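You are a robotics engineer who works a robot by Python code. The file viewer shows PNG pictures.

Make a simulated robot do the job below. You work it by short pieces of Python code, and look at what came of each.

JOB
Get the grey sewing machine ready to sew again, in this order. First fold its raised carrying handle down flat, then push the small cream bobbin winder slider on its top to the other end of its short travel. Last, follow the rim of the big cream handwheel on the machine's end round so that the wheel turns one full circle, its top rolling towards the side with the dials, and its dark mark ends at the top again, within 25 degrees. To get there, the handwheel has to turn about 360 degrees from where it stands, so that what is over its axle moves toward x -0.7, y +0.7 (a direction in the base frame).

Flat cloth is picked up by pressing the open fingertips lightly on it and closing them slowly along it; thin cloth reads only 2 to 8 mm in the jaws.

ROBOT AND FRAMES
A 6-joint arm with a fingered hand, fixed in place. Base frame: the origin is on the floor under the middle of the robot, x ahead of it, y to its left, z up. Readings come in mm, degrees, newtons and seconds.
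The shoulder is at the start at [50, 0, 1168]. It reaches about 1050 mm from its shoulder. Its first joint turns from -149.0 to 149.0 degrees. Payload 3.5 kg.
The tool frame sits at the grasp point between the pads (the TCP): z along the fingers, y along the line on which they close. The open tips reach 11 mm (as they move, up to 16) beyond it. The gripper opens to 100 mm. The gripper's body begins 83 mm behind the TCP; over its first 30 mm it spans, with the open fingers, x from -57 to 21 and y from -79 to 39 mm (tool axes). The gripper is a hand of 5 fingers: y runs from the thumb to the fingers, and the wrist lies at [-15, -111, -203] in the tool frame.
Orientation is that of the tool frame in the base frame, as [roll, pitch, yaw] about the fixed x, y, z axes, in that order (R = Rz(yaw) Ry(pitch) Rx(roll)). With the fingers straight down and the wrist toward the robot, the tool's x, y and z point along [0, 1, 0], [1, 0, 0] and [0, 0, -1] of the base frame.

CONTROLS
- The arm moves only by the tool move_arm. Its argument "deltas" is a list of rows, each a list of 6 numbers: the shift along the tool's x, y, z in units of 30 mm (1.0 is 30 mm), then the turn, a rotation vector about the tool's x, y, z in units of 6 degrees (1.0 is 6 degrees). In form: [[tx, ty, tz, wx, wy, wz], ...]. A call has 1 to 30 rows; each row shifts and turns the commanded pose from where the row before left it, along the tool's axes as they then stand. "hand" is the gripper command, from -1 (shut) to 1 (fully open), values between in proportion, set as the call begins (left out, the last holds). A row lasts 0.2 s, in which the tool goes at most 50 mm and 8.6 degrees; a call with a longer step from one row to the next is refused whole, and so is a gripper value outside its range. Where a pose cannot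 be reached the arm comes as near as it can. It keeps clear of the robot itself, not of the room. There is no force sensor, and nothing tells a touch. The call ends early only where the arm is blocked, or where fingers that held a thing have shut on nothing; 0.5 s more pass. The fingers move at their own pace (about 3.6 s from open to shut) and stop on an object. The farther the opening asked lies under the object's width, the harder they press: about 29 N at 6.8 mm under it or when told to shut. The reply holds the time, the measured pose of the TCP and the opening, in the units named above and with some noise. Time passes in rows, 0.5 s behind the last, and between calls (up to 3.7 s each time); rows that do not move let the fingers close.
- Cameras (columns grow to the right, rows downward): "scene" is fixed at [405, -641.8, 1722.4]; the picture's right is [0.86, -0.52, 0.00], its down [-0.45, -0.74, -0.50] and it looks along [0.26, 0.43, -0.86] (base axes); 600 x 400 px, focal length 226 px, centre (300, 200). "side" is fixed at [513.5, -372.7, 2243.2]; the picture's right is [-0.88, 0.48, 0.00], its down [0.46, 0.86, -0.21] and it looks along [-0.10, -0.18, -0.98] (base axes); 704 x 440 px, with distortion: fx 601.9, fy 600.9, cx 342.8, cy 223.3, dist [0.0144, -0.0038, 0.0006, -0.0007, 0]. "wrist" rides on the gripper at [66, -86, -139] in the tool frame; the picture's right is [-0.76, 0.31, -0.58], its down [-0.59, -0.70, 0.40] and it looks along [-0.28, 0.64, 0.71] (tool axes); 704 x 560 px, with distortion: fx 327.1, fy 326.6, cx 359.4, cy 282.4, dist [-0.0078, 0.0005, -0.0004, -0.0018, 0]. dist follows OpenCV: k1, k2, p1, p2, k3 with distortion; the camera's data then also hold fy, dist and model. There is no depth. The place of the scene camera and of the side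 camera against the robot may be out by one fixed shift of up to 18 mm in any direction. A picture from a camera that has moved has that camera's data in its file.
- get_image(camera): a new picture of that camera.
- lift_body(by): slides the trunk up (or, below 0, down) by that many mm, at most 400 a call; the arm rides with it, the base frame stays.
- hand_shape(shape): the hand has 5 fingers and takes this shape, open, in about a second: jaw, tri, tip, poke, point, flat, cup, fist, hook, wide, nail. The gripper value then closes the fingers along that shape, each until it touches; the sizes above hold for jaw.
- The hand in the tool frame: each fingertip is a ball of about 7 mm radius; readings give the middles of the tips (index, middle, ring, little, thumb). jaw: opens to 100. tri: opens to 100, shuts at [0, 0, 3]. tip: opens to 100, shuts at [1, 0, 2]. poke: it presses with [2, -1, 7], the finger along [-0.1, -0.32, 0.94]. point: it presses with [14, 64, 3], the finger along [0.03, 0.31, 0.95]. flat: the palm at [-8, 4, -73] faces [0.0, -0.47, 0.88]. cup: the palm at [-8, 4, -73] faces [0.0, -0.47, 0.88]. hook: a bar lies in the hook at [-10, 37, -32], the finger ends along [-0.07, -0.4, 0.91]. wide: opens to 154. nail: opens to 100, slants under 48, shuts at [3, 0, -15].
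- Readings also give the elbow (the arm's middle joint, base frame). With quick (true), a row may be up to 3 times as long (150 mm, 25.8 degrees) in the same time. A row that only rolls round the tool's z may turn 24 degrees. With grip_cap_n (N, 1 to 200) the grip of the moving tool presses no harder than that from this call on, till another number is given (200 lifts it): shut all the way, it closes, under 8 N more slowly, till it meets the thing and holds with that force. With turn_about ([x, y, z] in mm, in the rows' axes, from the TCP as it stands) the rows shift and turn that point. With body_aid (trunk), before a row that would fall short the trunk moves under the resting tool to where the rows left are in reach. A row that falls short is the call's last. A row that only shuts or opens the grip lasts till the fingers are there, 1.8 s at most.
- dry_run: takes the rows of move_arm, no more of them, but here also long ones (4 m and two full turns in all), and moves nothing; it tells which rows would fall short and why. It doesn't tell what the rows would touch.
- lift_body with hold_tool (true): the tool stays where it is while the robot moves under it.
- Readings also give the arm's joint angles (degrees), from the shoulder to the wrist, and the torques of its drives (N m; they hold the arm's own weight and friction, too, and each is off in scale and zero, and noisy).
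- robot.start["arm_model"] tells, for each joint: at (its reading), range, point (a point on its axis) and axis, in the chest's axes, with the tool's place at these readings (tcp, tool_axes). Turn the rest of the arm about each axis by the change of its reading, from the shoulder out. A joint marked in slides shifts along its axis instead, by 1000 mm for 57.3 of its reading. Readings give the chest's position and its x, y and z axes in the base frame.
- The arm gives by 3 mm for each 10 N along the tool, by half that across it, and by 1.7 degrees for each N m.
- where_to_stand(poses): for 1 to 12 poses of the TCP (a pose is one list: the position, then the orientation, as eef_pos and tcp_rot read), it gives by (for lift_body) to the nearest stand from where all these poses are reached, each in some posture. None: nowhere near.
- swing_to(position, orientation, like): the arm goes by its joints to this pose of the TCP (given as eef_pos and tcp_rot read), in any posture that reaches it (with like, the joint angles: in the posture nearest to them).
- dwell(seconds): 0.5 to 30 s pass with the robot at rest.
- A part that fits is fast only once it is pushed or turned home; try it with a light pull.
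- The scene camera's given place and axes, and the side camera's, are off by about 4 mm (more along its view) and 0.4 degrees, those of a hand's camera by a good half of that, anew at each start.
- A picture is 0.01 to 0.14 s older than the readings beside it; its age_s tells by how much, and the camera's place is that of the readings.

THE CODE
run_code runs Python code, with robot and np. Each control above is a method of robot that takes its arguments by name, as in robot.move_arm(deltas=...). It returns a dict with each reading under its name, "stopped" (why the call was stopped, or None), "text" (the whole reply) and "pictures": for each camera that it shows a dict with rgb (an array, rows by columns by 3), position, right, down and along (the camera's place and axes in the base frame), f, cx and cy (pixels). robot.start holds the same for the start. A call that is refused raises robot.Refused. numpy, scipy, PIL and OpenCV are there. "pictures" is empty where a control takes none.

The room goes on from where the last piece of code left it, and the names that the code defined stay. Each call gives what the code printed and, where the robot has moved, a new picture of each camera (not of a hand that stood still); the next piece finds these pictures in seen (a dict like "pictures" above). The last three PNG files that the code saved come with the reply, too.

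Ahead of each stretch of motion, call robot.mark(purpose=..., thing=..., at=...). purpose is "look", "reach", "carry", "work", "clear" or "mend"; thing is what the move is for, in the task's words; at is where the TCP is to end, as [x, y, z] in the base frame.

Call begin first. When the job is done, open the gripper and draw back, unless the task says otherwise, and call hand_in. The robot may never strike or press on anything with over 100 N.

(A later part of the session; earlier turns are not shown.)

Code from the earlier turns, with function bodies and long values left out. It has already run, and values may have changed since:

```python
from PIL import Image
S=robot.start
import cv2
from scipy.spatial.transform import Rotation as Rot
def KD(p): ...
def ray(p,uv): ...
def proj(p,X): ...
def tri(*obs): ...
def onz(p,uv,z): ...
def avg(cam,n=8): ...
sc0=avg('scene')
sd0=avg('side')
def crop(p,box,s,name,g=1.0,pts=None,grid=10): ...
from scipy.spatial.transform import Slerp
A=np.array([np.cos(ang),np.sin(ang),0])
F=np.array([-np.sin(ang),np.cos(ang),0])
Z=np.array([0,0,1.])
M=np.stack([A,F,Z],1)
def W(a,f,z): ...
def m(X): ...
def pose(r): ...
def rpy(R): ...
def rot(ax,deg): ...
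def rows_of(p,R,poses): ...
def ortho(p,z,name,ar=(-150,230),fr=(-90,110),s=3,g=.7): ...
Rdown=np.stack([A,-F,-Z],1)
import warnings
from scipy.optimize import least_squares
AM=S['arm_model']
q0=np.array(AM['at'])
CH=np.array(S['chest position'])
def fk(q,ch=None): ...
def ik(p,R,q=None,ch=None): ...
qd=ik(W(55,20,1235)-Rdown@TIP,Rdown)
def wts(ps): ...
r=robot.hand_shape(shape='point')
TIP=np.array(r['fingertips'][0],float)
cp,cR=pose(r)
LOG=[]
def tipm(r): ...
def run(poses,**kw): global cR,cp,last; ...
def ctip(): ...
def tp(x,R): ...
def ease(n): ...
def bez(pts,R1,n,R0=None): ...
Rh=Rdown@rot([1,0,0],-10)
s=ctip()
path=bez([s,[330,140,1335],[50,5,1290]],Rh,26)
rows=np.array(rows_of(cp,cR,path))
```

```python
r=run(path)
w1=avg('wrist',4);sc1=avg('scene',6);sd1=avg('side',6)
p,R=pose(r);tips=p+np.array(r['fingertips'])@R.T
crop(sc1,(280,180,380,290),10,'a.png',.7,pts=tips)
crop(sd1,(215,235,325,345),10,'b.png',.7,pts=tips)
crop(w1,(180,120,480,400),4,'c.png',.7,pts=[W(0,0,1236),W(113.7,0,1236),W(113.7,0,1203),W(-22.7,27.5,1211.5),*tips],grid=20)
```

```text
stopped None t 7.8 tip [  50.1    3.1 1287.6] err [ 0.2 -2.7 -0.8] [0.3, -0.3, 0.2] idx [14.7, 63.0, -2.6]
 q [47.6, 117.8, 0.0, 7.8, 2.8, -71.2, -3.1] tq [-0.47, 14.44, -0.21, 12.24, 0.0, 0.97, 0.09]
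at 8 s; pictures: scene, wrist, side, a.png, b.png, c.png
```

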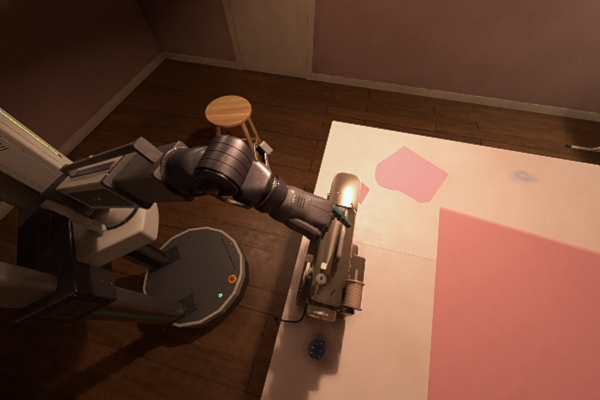

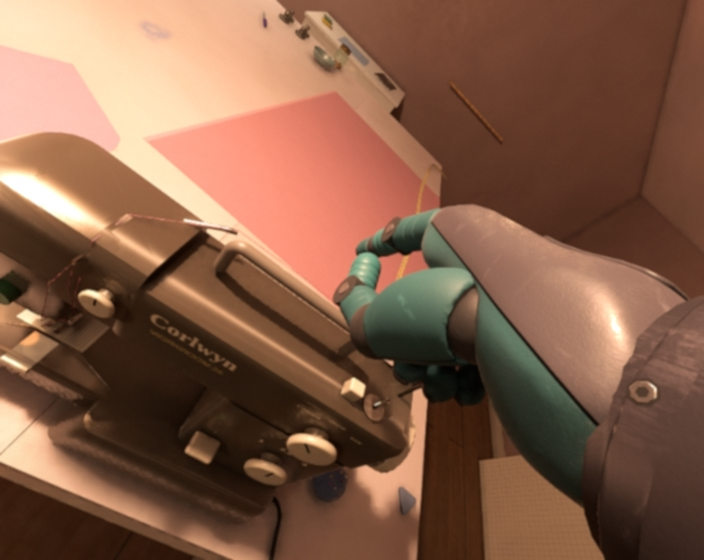

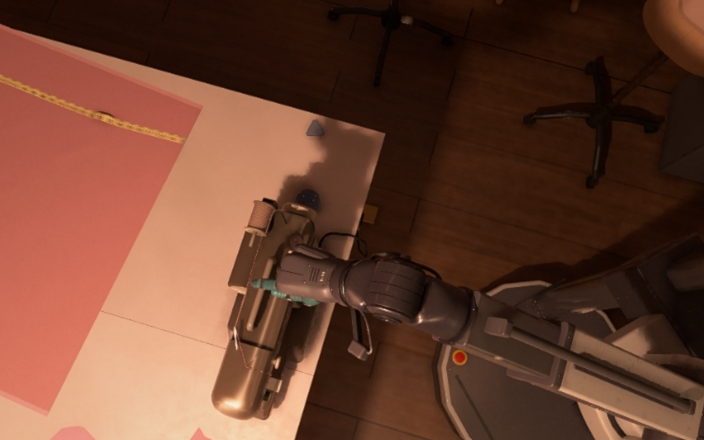

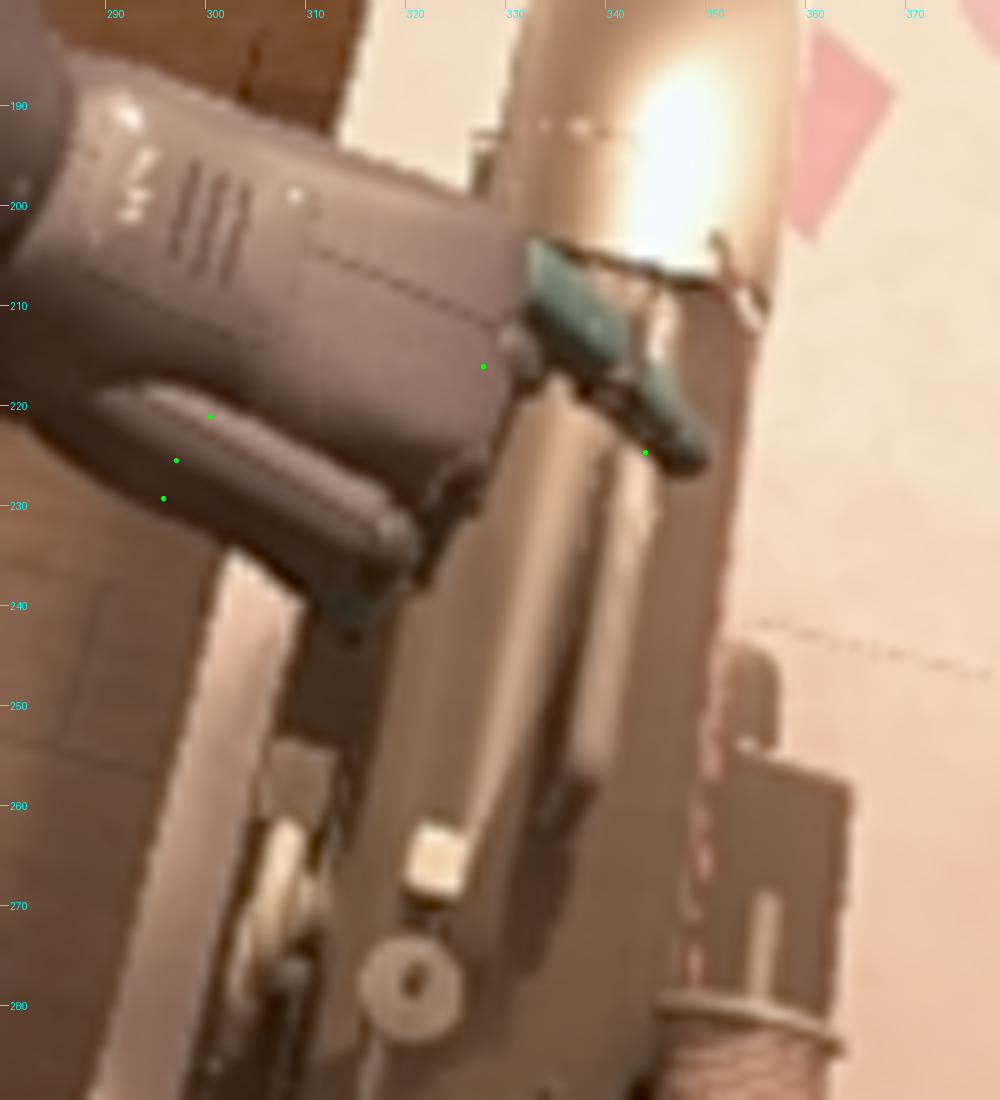

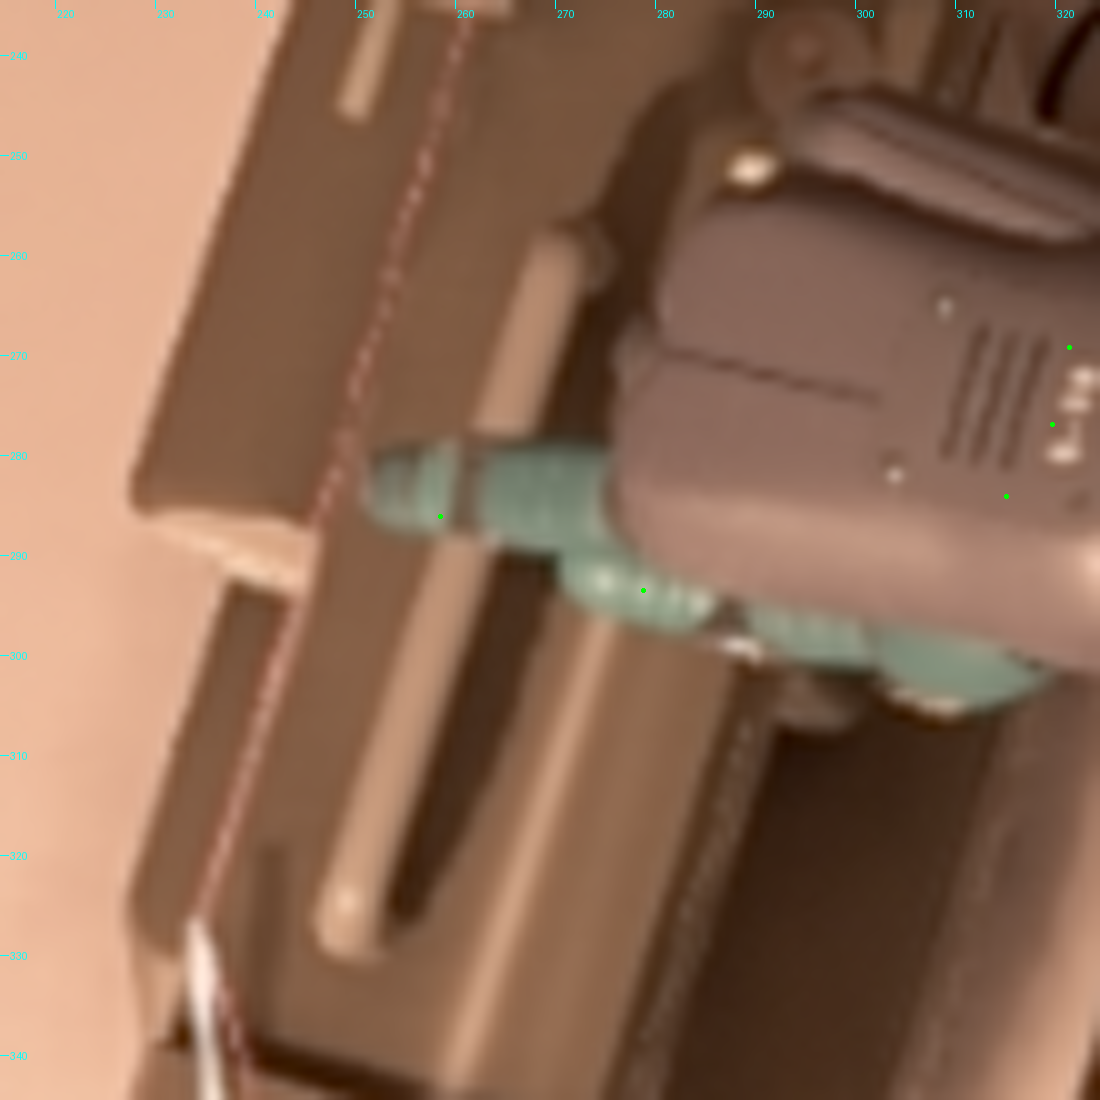

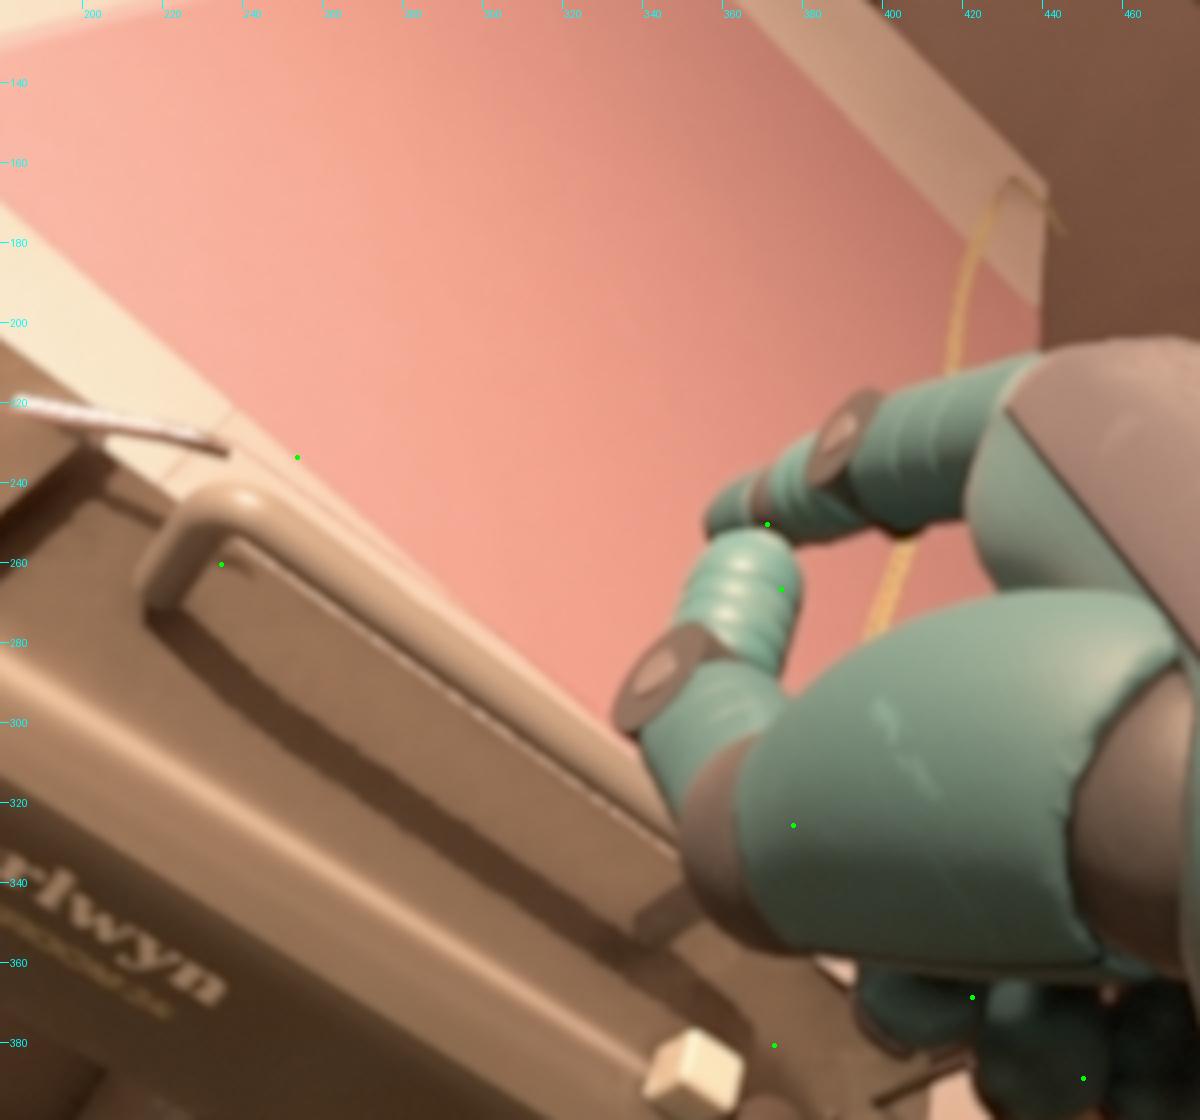

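```python
X,e=tri((sc1,(347.2,224.0)),(sd1,(255.3,283.6)));print(m(X),e,m(tips[0]))
print({a:b for a,b in w1.items() if a not in('rgb','fl')}, m(w1['position']))
crop(w1,(270,330,440,510),6,'a.png',.7)
crop(w1,(60,190,270,340),6,'b.png',.7)
crop(w1,(170,400,350,510),6,'c.png',.7)
```

```text
[  48.3   -1.6 1297.8] [array([-0.1,  0. ]), array([-0.1, -0. ])] [  50.1    3.1 1287.6]
{'position': array([ 498. , -367.6, 1396.2]), 'right': array([-0.4, -0.7,  0.6]), 'down': array([-0.9,  0. , -0.5]), 'along': array([ 0.3, -0.7, -0.6]), 'f': 327.1, 'cx': 359.4, 'cy': 282.4, 'fy': 326.6, 'dist': array([-0.,  0., -0., -0.,  0.]), 'model': 'radial', 'age_s': 0.019} [ 101.8  173.7 1396.2]
at 8 s; pictures: a.png, b.png, c.png
```

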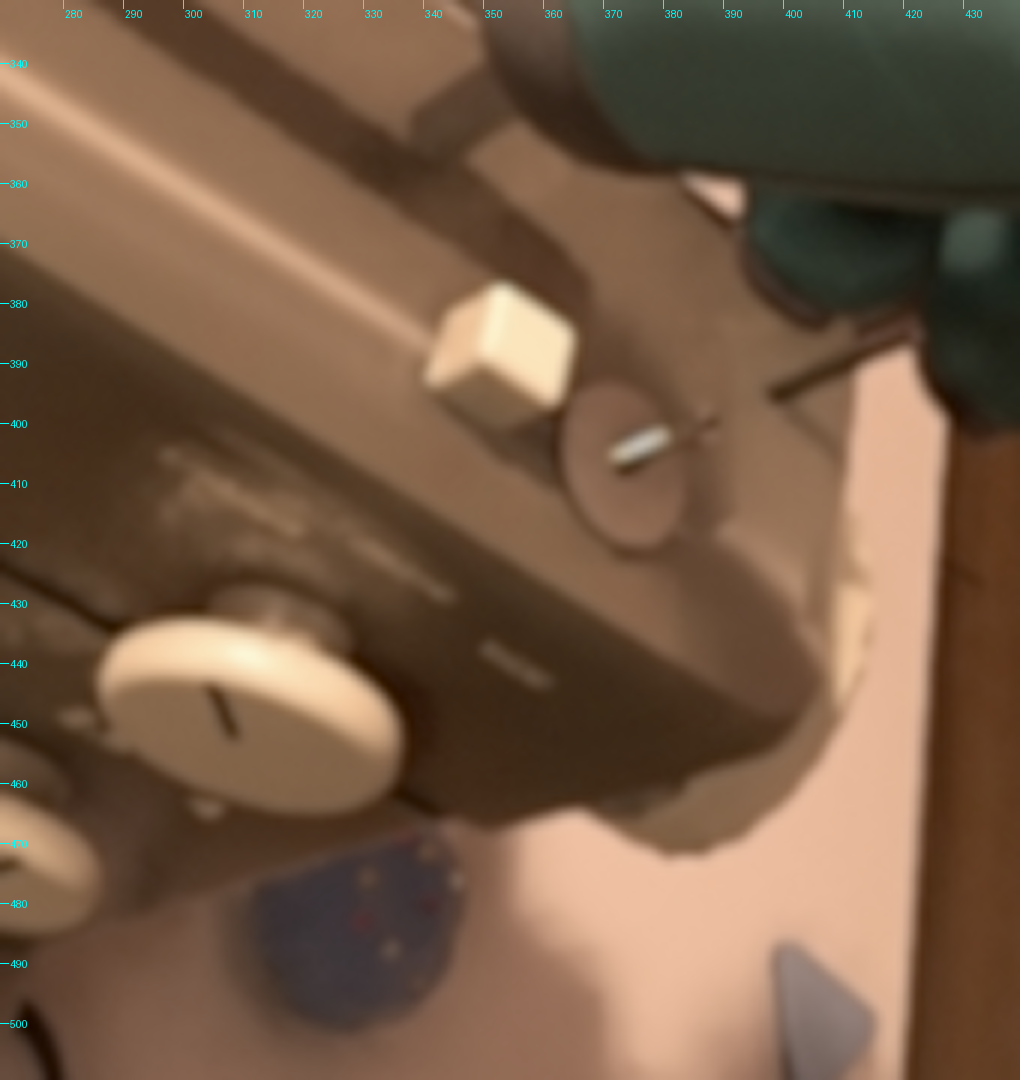

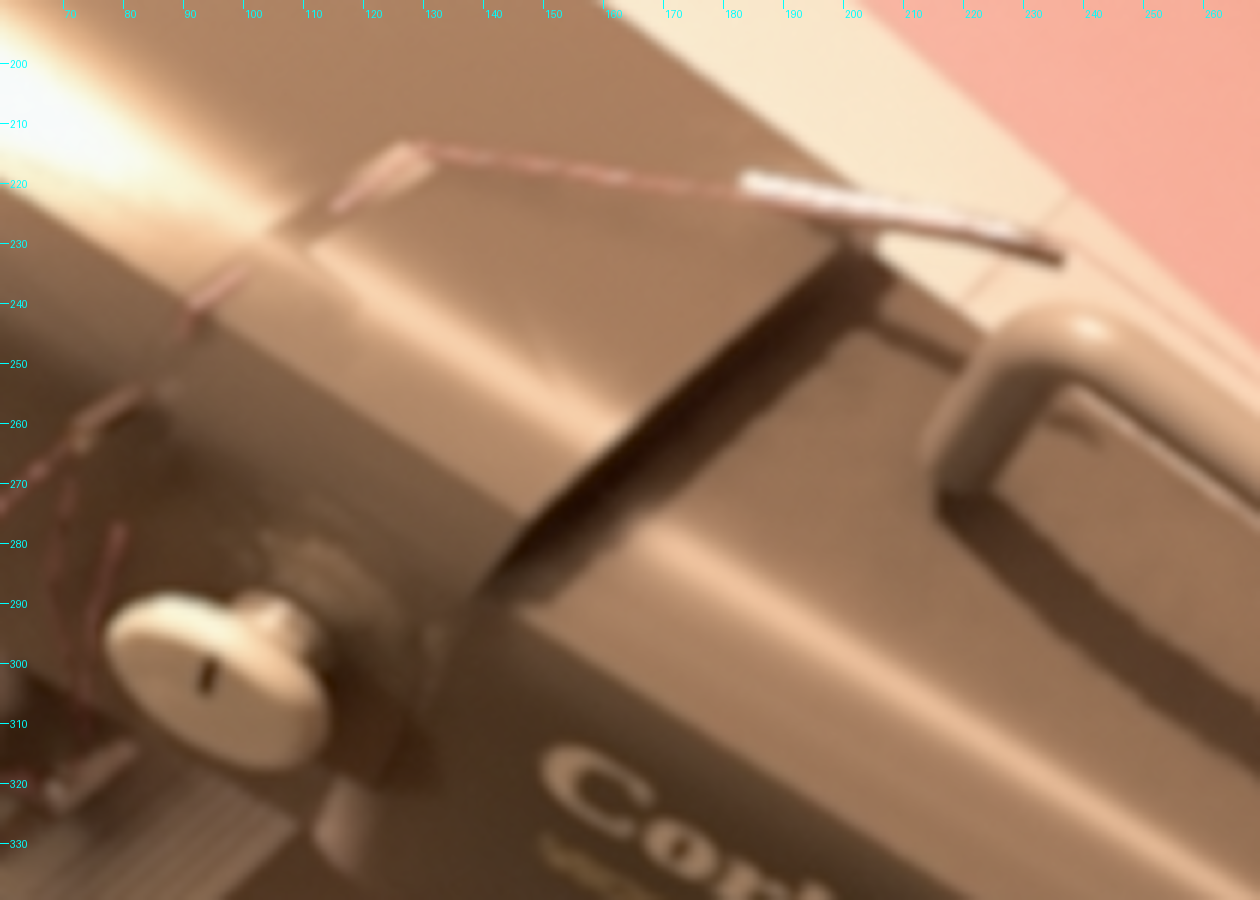

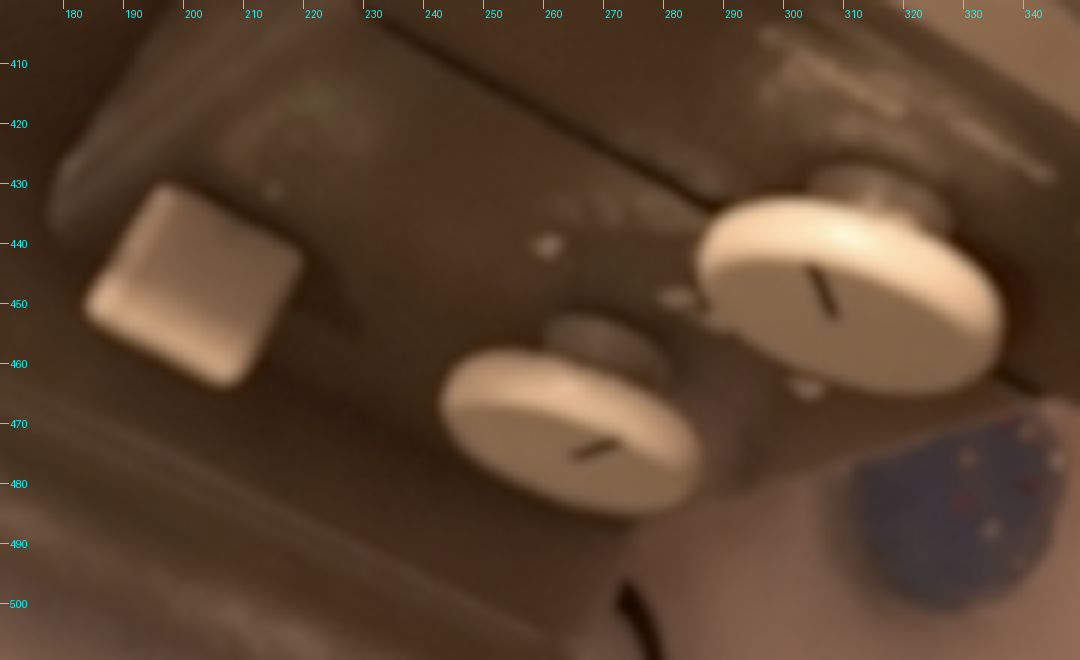

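```python
def axes(p): return np.stack([p['right'],p['down'],p['along']],1)
def cor(p,kind,x):
    q=dict(p);B=axes(p);i={'sc':3,'sd':9,'w':15}[kind]
    q['position']=p['position']+B@x[i:i+3]+(0 if kind=='w' else x[:3])
    B=B@Rot.from_rotvec(np.radians(x[i+3:i+6])).as_matrix()
    q['right'],q['down'],q['along']=B.T;return q
CAM={'sc':(sc0,'sc'),'sd':(sd0,'sd'),'w1':(w1,'w'),'w0':(S['pictures']['wrist'],'w')}
FE={'slider':{'sc':(323.2,265.3),'sd':(290.7,254.0),'w1':(357.3,386.7)},
'bobbin':{'sc':(320.6,278.4),'sd':(295.6,241.2),'w1':(373,406.5)},
'hfar':{'sc':(345.5,211),'sd':(249.3,326),'w1':(236.5,246)},
'hinge_near':{'sc':(334.8,261),'sd':(272.7,260),'w1':(343,351)},
'dialU':{'sc':(307,268),'sd':(312.3,262),'w1':(311,449)},
'dialL':{'sd':(316.5,268.5),'w1':(264.5,471)},
'lever':{'sd':(308,298),'w1':(202,446)},
'g1':{'sd':(236.3,349),'w1':(183.5,219.5),'sc':(351,203)},
'g2':{'sd':(234,327),'w1':(236,233),'sc':(355.5,212)},
'cush':{'w1':(328,484),'sc':(316.5,349),'sd':(307.5,201)},
'chalk':{'sd':(314.5,129),'w1':(405,500)},
'cloth':{'sc':(440,206.5),'w1':(147,138),'sd':(48,416)},
'tens':{'sd':(277.5,362.5),'w1':(96,303),'sc':(324,203.5)},
'tcorner':{'sc':(331.7,120.2),'w0':(304.5,262)},
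}
KN=[(tips[0],{'sc':(347.2,224),'sd':(255.3,283.6),'w1':(366,248)}),(tips[4],{'sd':(275,291.8),'w1':(367.5,264.5)})]
def bundle(show=True):
    names=list(FE);X0=[tri(*[(CAM[c][0],uv) for c,uv in FE[n].items()])[0] for n in names]
    sig=np.array([10]*3+[3,3,5,.3,.3,.3]*2+[2,2,3,.2,.2,.2])
    def res(v):
        x=v[:21];C={k:cor(p,kd,x) for k,(p,kd) in CAM.items()};out=[x/sig]
        for i,n in enumerate(names):
            for c,uv in FE[n].items(): out.append((proj(C[c],v[21+3*i:24+3*i])[0]-uv)/(1.2 if c[0]=='w' else .5))
        for X,ob in KN:
            for c,uv in ob.items(): out.append((proj(C[c],X)[0]-uv)/(2.5 if c[0]=='w' else .9))
        return np.concatenate(out)
    s=least_squares(res,np.r_[np.zeros(21),np.ravel(X0)],loss='soft_l1')
    cov=np.linalg.inv(s.jac.T@s.jac)
    print('cal',np.round(s.x[:21],2).tolist(),'cost',s.cost,len(s.fun))
    C={k:cor(p,kd,s.x[:21]) for k,(p,kd) in CAM.items()}
    if show:
      for i,n in enumerate(names):
        X=s.x[21+3*i:24+3*i];print(n,m(X),np.sqrt(np.diag(cov))[21+3*i:24+3*i],[(c,np.round(proj(C[c],X)[0]-uv,1).tolist()) for c,uv in FE[n].items()])
      for X,ob in KN: print([(c,np.round(proj(C[c],X)[0]-uv,1).tolist()) for c,uv in ob.items()])
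    return s.x[:21]
cal=bundle()
```

```text
cal [-2.37, 4.35, -12.5, 0.51, 1.58, -1.65, 0.29, -0.04, 0.05, 0.81, 2.24, 0.33, 0.06, -0.01, 0.56, 3.63, 1.3, -1.0, -0.03, -0.07, -0.03] cost 15.432078236559068 107
slider [ -20.8   32.3 1201.3] [1.1 1.4 2.4] [('sc', [-0.0, 0.0]), ('sd', [-0.2, 0.2]), ('w1', [0.3, 0.4])]
bobbin [ -46.9   32.4 1189.9] [1.2 1.5 2.6] [('sc', [-0.0, -0.2]), ('sd', [-0.2, -0.1]), ('w1', [-0.1, 0.6])]
hfar [ 115.2    3.6 1221.4] [1.3 1.2 2.2] [('sc', [-0.0, 0.2]), ('sd', [0.0, 0.1]), ('w1', [0.1, -0.2])]
hinge_near [  -2.9    5.2 1194.7] [1.2 1.5 2.6] [('sc', [1.2, 0.1]), ('sd', [0.2, 0.5]), ('w1', [0.6, 0.4])]
dialU [ -23.6   68.1 1149.8] [1.4 1.6 3.5] [('sc', [-0.4, 0.5]), ('sd', [0.2, 0.4]), ('w1', [0.3, -1.2])]
dialL [ -24.9   71.8 1066.1] [1.5 2.1 6. ] [('sd', [0.1, -0.1]), ('w1', [-0.2, -0.4])]
lever [  33.2   69.4 1040.5] [1.4 2.  7.7] [('sd', [-0.1, 0.1]), ('w1', [0.2, 0.3])]
g1 [ 157.4  -10.1 1196.7] [1.6 1.3 2.6] [('sd', [-0.0, 0.0]), ('w1', [0.1, 0.5]), ('sc', [0.1, -0.3])]
g2 [ 123.8  -22.9 1206.2] [1.5 1.3 2.8] [('sd', [0.1, 0.2]), ('w1', [0.1, -0.9]), ('sc', [-0.1, 1.2])]
cush [-187.5   -3.4  905.9] [2.5 3.9 9.4] [('w1', [-0.9, -2.5]), ('sc', [-0.2, -0.2]), ('sd', [0.2, -0.5])]
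chalk [-359.   -37.7  898.5] [3.3 5.3 8.2] [('sd', [-0.2, 0.0]), ('w1', [0.2, 1.1])]
cloth [ 406.1 -400.4  900.7] [6.9 2.9 7.5] [('sc', [-0.1, -0.2]), ('w1', [-0.9, 0.2]), ('sd', [-0.1, -0.3])]
tens [ 161.5   58.9 1158.8] [1.5 1.4 3.2] [('sd', [-0.1, -0.3]), ('w1', [-0.4, 0.2]), ('sc', [0.1, -0.2])]
tcorner [818.8 111.8 898.1] [5.2 2.7 6.4] [('sc', [0.1, -0.1]), ('w0', [-0.2, 0.3])]
[('sc', [-0.1, -0.4]), ('sd', [-0.3, 0.1]), ('w1', [-0.0, 0.7])]
[('sd', [0.6, -0.9]), ('w1', [0.6, -0.1])]
at 8 s; pictures: none, as the robot has not moved
```

```python
def CC(p,cam): return cor(p,{'scene':'sc','side':'sd','wrist':'w'}[cam],cal)
def onf(p,uv,f):
    o,d=ray(p,uv);o=m(o);d=M.T@d;return o+d*(f-o[1])/d[1]
def ona(p,uv,a):
    o,d=ray(p,uv);o=m(o);d=M.T@d;return o+d*(a-o[0])/d[0]
w1c=CC(w1,'wrist');sdc=CC(sd0,'side');scc=CC(sc0,'scene')
for uv in [(236.5,246),(260,258),(290,279),(320,303),(345,323),(220,269),(343,351)]: print(uv,onf(w1c,uv,4))
for uv in [(249.3,326),(259.7,293),(270.3,260.5)]: print(m(onz(sdc,uv,1223)))
for uv in [(345.5,211),(342,232),(338.5,255.5)]: print(m(onz(scc,uv,1223)))
print('slider corners',[m(onz(w1c,uv,1201.3)) for uv in [(353,376),(365.5,385),(362,397),(349.5,388.5)]], onf(w1c,(340,393),39))
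print('pin top',onf(w1c,(389,399),32.4), 'pin2',onf(w1c,(398,396),6),onf(w1c,(421,385),-3))
pts=[W(a,4,1223) for a in range(0,116,10)]+[W(115,4,z) for z in (1190,1195,1200,1210)]+[W(-1,4,z) for z in (1190,1195,1200,1210)]
crop(w1c,(190,210,400,420),5,'a.png',.7,pts=pts)
```

```text
(236.5, 246) [ 115.2    4.  1221.6]
(260, 258) [  97.7    4.  1225.6]
(290, 279) [  72.1    4.  1226.2]
(320, 303) [  43.1    4.  1224.2]
(345, 323) [  17.2    4.  1222.4]
(220, 269) [ 115.7    4.  1191. ]
(343, 351) [  -2.9    4.  1193.3]
[ 115.1    3.8 1223. ]
[  58.6    4.2 1223. ]
[   1.4    5.3 1223. ]
[ 114.7    3.7 1223. ]
[  58.4    4.5 1223. ]
[   1.9    4.4 1223. ]
slider corners [array([ -14.2,   25.9, 1201.3]), array([ -27.6,   26.5, 1201.3]), array([ -26.9,   37.8, 1201.3]), array([ -14.1,   37.5, 1201.3])] [ -12.4   39.  1191.7]
pin top [ -45.9   32.4 1210.9] pin2 [ -73.9    6.  1187.2] [ -82.2   -3.  1207.4]
at 8 s; pictures: a.png
```

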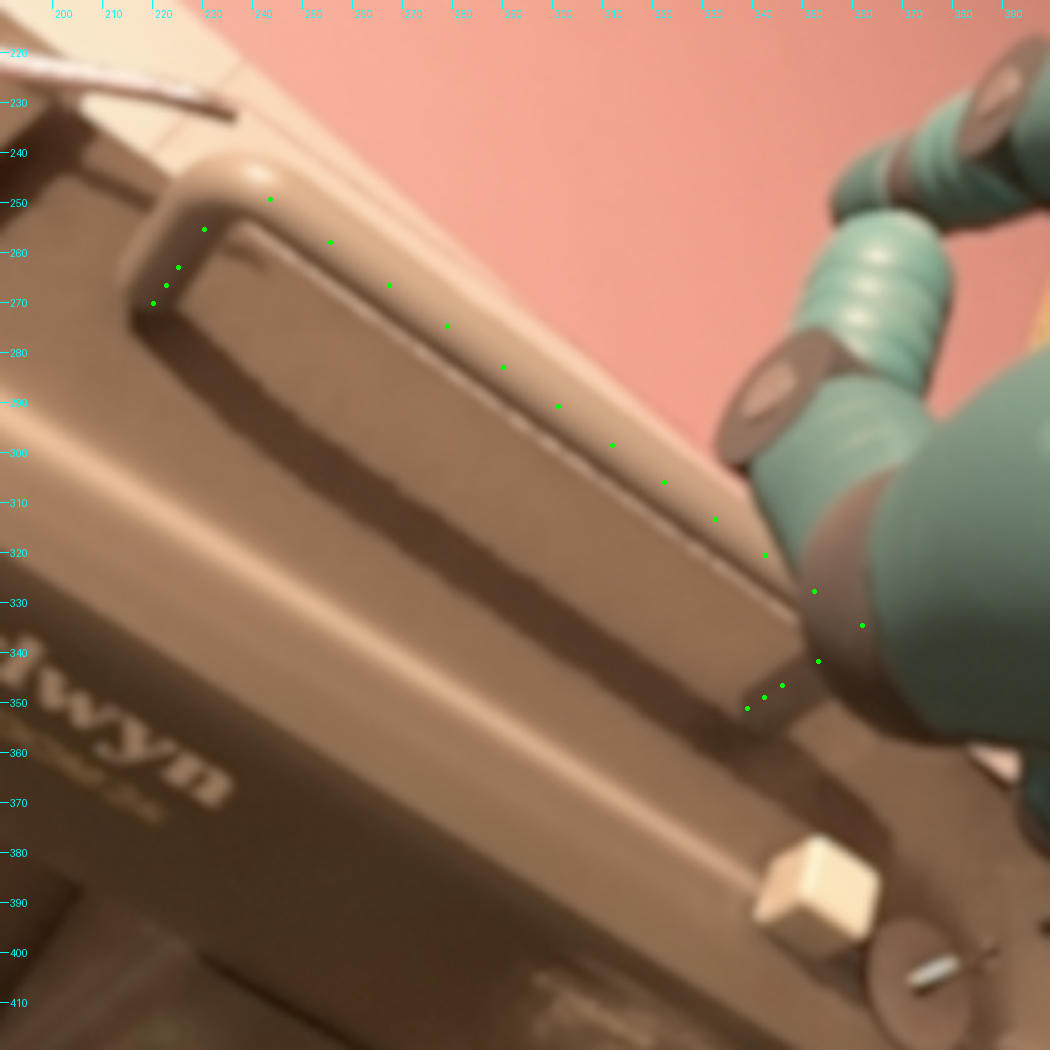

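```python
TIP=np.array([14.8,63.5,-3.2])
def sync():
    global cp,cR
    cp,cR=pose(last)
sync()
def mark(purpose,thing,path): robot.mark(purpose=purpose,thing=thing,at=[float(x) for x in path[-1][0]])
def look(n=4):
    global w,sc,sd,tips
    w=avg('wrist',n);sc=avg('scene',n);sd=avg('side',n)
    p,R=pose(last);tips=p+np.array(last['fingertips'])@R.T
    return CC(w,'wrist'),CC(sc,'scene'),CC(sd,'side')
path=bez([ctip(),[56,-19,1268],[57,-15,1228]],Rh,7)
mark('reach','carrying handle',path);r=run(path)
w2=r['pictures'].get('wrist');print(r['pictures'].keys())
path=bez([ctip(),[57,-4,1227]],Rh,3)
mark('work','carrying handle',path);r=run(path)
wc,scx,sdx=look()
crop(wc,(220,130,460,370),4,'a.png',.7,pts=pts,grid=20)
crop(sdx,(215,235,325,345),8,'b.png',.7,pts=pts)
```

```text
stopped None t 9.6 tip [  56.7  -14.7 1228.1] err [ 0.2 -0.   0.5] [-0.3, 0.0, -0.3] idx [14.7, 63.0, -2.6]
 q [46.6, 112.1, 0.0, 7.1, 1.5, -64.8, -2.0] tq [0.14, 14.9, -0.11, 10.1, -0.04, 1.02, 0.09]
dict_keys([])
stopped None t 10.6 tip [  53.9   -6.2 1229. ] err [-1.7 -1.2  0.4] [-0.3, 0.0, -0.3] idx [13.7, 64.7, -4.3]
 q [46.7, 112.3, 0.0, 6.5, 1.6, -65.1, -2.1] tq [-0.04, 15.34, -0.27, 9.72, 0.02, 0.72, 0.04]
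at 11 s; pictures: scene, wrist, side, a.png, b.png
```

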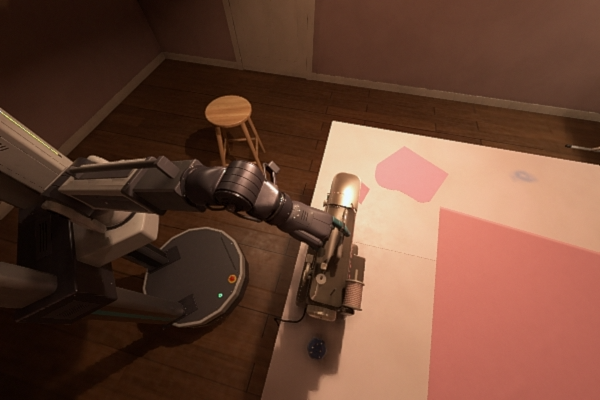

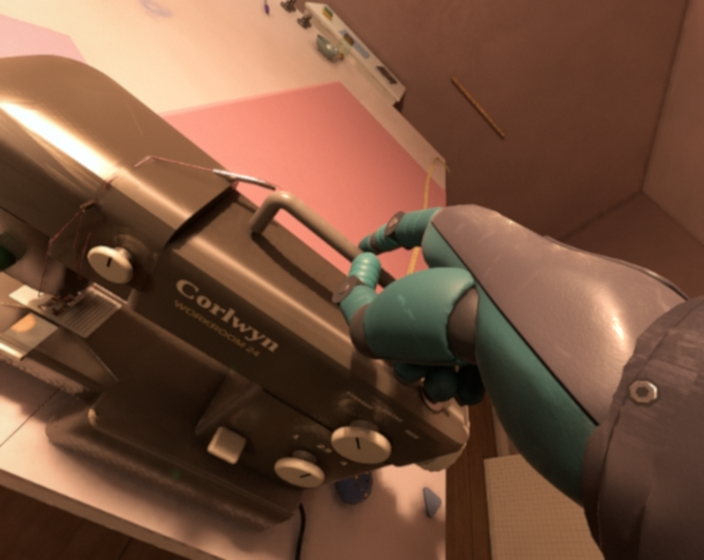

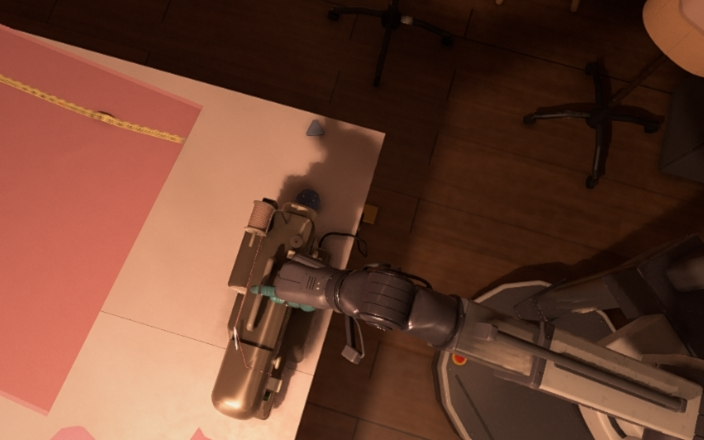

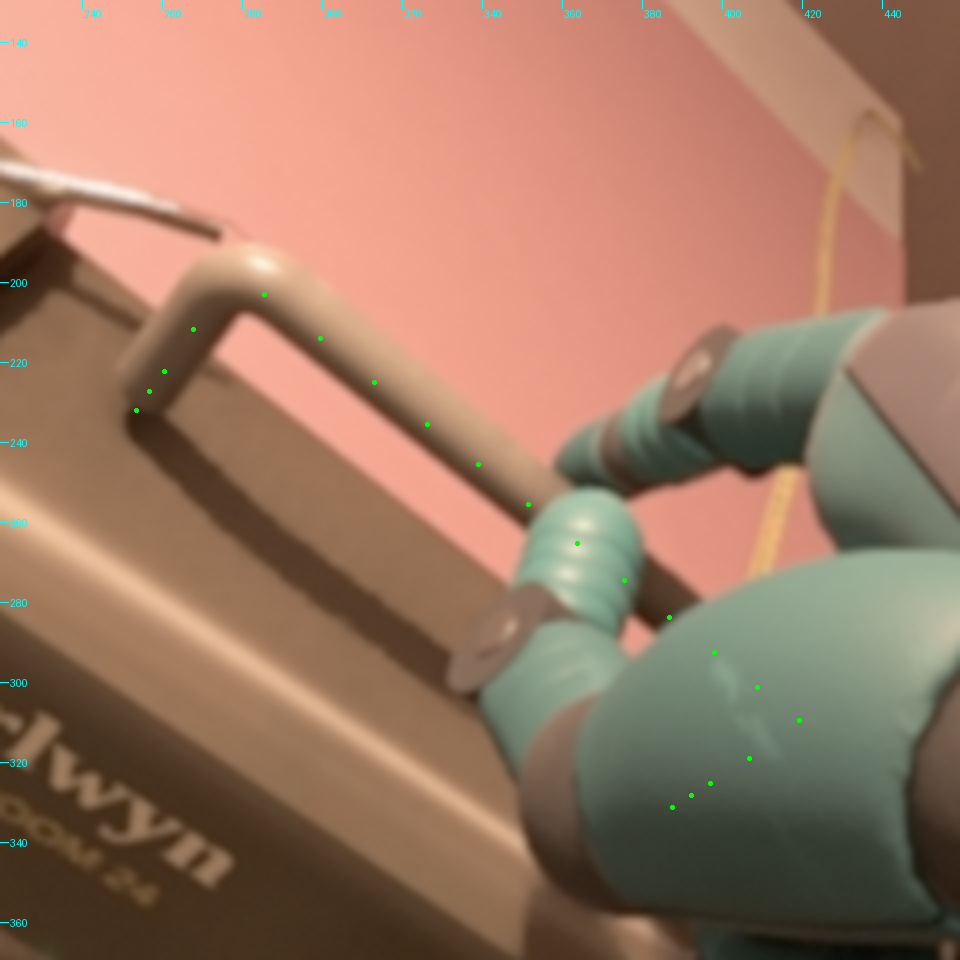

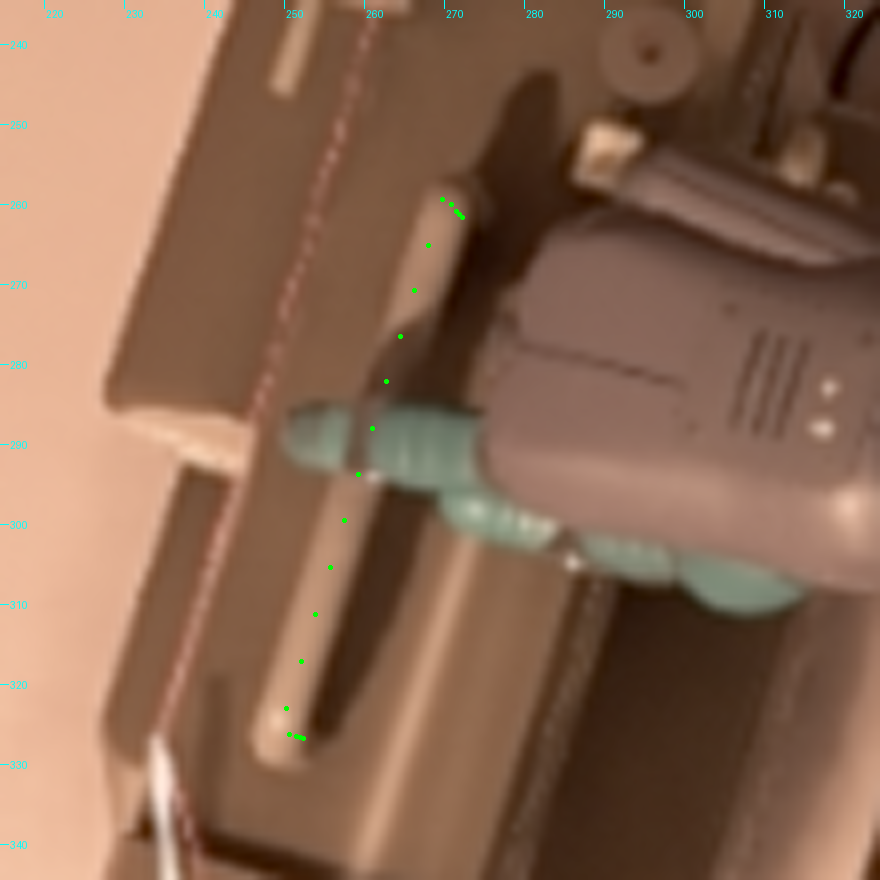

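```python
def prof(p,a0,a1,z,fr=(-45,55)):
    ff=np.arange(fr[0],fr[1],.5);out=[]
    for a in np.linspace(a0,a1,12):
        uv=proj(p,[W(a,f,z) for f in ff]).astype(np.float32)
        out.append(cv2.remap(p['fl'].mean(2).astype(np.float32),uv[None,:,0],uv[None,:,1],cv2.INTER_CUBIC)[0])
    return ff,np.mean(out,0)
for p in (sdc,sdx):
    ff,v=prof(p,85,105,1224,(-6,16));g=np.gradient(v);print(np.round(v[::2]).astype(int), (ff*np.clip(-g,0,None)**2).sum()/(np.clip(-g,0,None)**2).sum(),(ff*np.clip(g,0,None)**2).sum()/(np.clip(g,0,None)**2).sum())
w2=w
def side_by_side(ps,box,s,name,g=.7):
    ims=[]
    for p in ps: crop(p,box,s,'/tmp/t.png',g);ims.append(np.array(Image.open('/tmp/t.png')))
    Image.fromarray(np.hstack(ims)).save(name)
side_by_side([w1,w2],(340,200,440,280),7,'a.png')
print(robot.get_image(camera='wrist').keys())
```

```text
[ 67  66  65  67  76  95 114 126 131 132 129 124 116 103  83  56  32  21  20  22  23  24] 8.348184490220795 -0.8056944911230642
[ 66  66  65  66  76  95 114 125 130 130 128 122 113 100  80  53  31  20  19  21  22  23] 8.279117319143433 -0.8141089184258969
dict_keys(['stopped', 'text', 'taken', 'pictures'])
at 11 s; pictures: t.png, a.png
```

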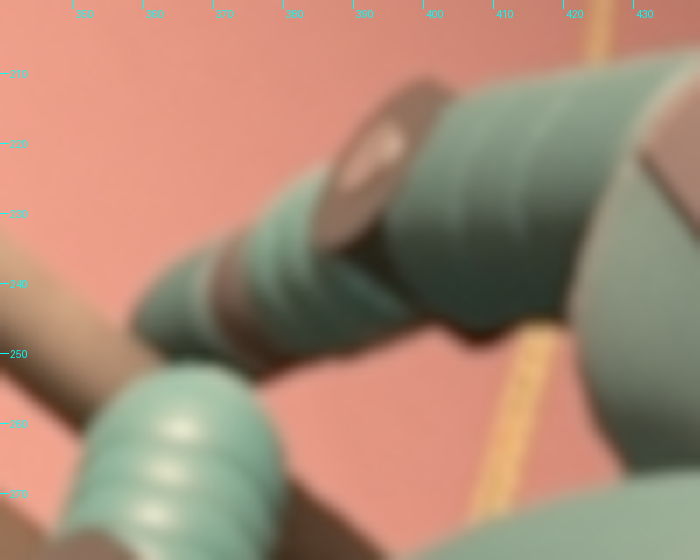

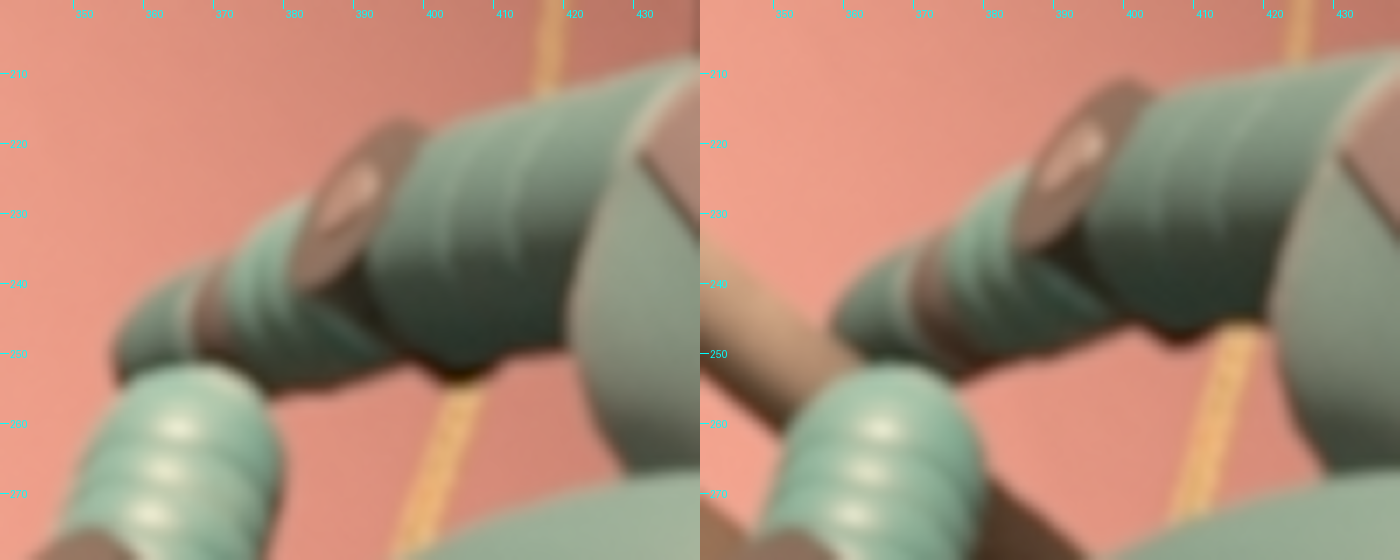

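```python
def side_by_side(ps,box,s,name,g=.7):
    ims=[]
    for p in ps: crop(p,box,s,name,g);ims.append(np.array(Image.open(name)))
    Image.fromarray(np.hstack(ims)).save(name)
path=bez([ctip(),[57,4,1226]],Rh,3)
mark('work','carrying handle',path);r=run(path)
wc,scx,sdx=look()
for p in (sdc,sdx):
    ff,v=prof(p,85,105,1224,(-6,26));print(np.round(v[::2]).astype(int))
crop(wc,(220,130,460,370),4,'a.png',.7,pts=pts,grid=20)
```

```text
stopped None t 11.5 tip [  56.3   -2.4 1229.8] err [ 0.4 -2.6  0.3] [-0.3, 0.1, -0.5] idx [14.2, 67.8, -5.7]
 q [46.7, 112.6, 0.0, 6.1, 1.5, -65.2, -1.8] tq [-0.28, 14.18, -0.19, 4.69, 0.06, -0.4, -0.02]
[ 67  66  65  67  76  95 114 126 131 132 129 124 116 103  83  56  32  21  20  22  23  24  26  30  38  49  59  67  71  74  76  81]
[ 66  66  65  66  76  95 114 126 130 131 129 122 114 101  80  54  31  21  20  21  23  23  25  30  37  48  59  67  71  74  76  81]
at 12 s; pictures: scene, wrist, side, a.png
```

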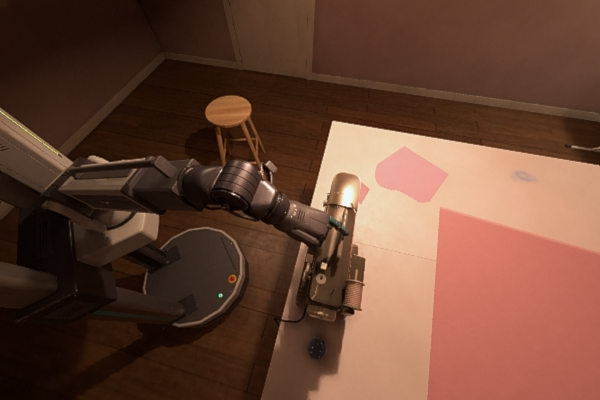

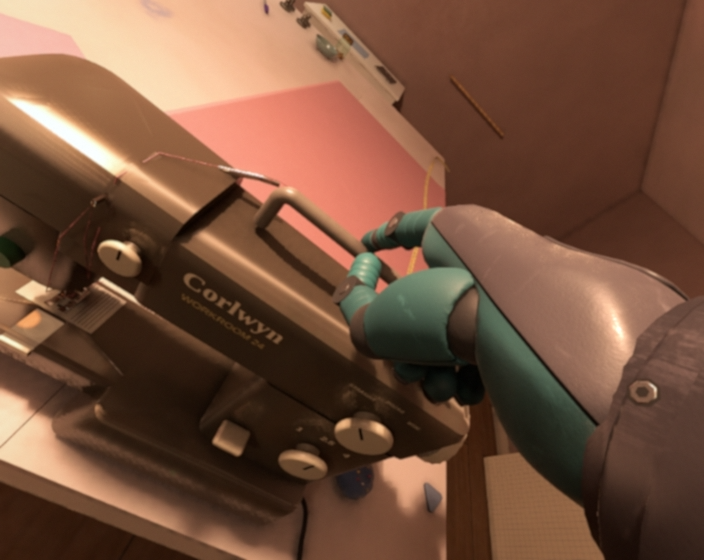

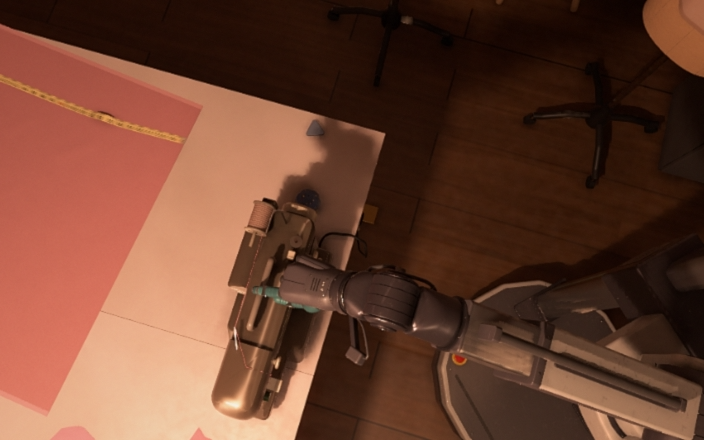

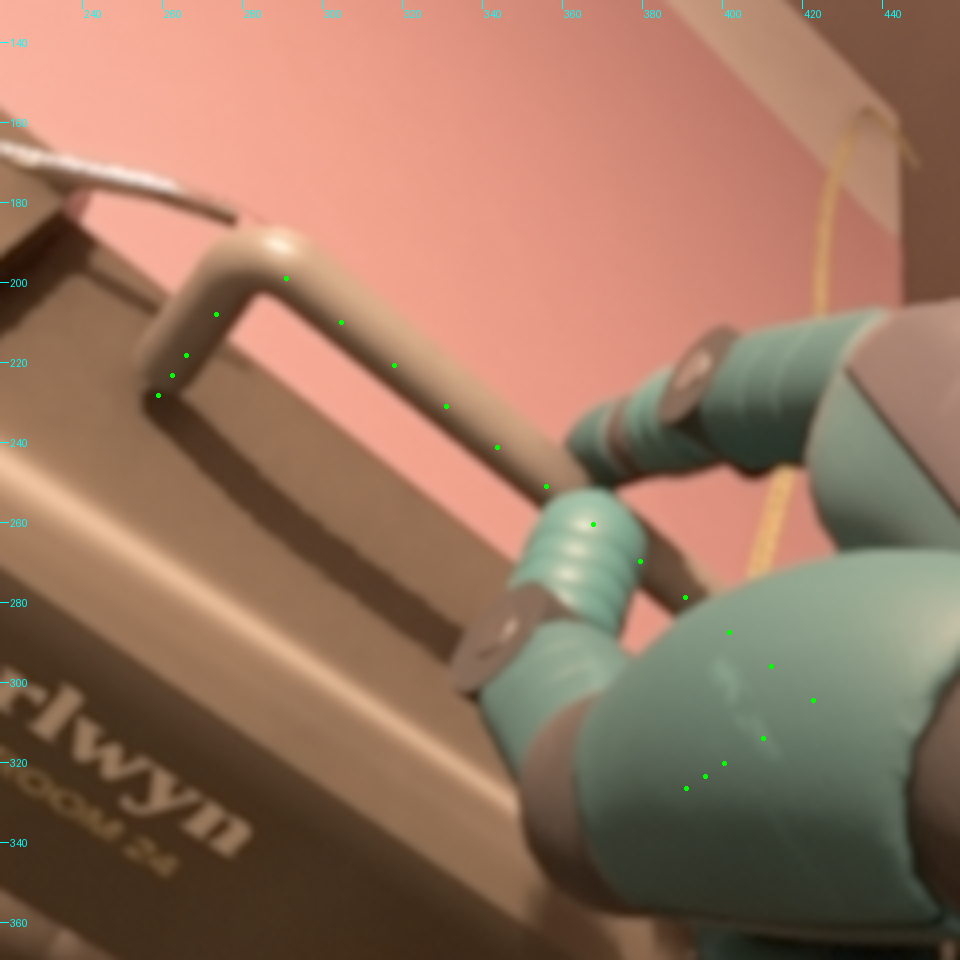

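```python
HF,HZ,HR=4.0,1190.5,35.0
def harc(th,gap=11.5,dr=0.5,a=60):
    t=np.radians(th);return [a,HF-(HR+dr)*np.sin(t)+gap*np.cos(t),HZ+(HR+dr)*np.cos(t)+gap*np.sin(t)]
path=bez([ctip(),[57,-16,1238],[58,-2,1264],[60,29,1256],[60,21,1227]],Rh,8)
print([m(p+R@TIP) for p,R in path])
mark('reach','carrying handle',path);r=run(path)
path=bez([ctip(),harc(0),harc(20)],Rh,4)
mark('work','carrying handle',path);r=run(path)
wc,scx,sdx=look()
for p in (sdc,sdx):
    ff,v=prof(p,85,105,1224,(-20,16));print(np.round(v[::2]).astype(int))
crop(wc,(200,130,440,370),4,'a.png',.7,pts=pts,grid=20)
crop(sdx,(215,235,325,345),8,'b.png',.7,pts=pts)
```

```text
[array([  57. ,    1.1, 1228.1]), array([  57.1,   -3.1, 1233.3]), array([  57.5,   -4. , 1242.8]), array([  58.3,    4.1, 1250.8]), array([  59.3,   15.8, 1249.2]), array([  59.8,   21.7, 1239.9]), array([  60. ,   21.9, 1231.5]), array([  60.,   21., 1227.])]
stopped None t 13.6 tip [  59.1   22.5 1227.7] err [ 0.4 -0.3 -0. ] [-0.4, -0.1, -0.3] idx [13.9, 61.8, -3.8]
 q [46.5, 113.3, 0.0, 5.2, 1.4, -66.0, -1.8] tq [-0.39, 14.38, -0.43, 10.72, 0.0, 0.89, 0.07]
stopped None t 14.7 tip [  59.     4.6 1226.8] err [ 0.  -0.5 -0.5] [-0.3, 0.0, -0.1] idx [13.9, 61.0, -2.8]
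 q [46.4, 112.6, 0.0, 6.2, 1.3, -65.4, -1.8] tq [0.15, 14.53, -0.3, 10.83, 0.0, 1.11, 0.09]
[ 99 108  93  73  65  64  65  66  66  66  66  66  66  66  67  66  65  67  76  95 114 126 131 132 129 124 116 103  83  56  32  21  20  22  23  24]
[ 97 106  92  73  65  64  72  90 111 124 130 132 130 125 117 105  85  61  42  31  27  25  23  22  22  22  23  26  32  40  48  56  62  67  69  70]
at 15 s; pictures: scene, wrist, side, a.png, b.png
```

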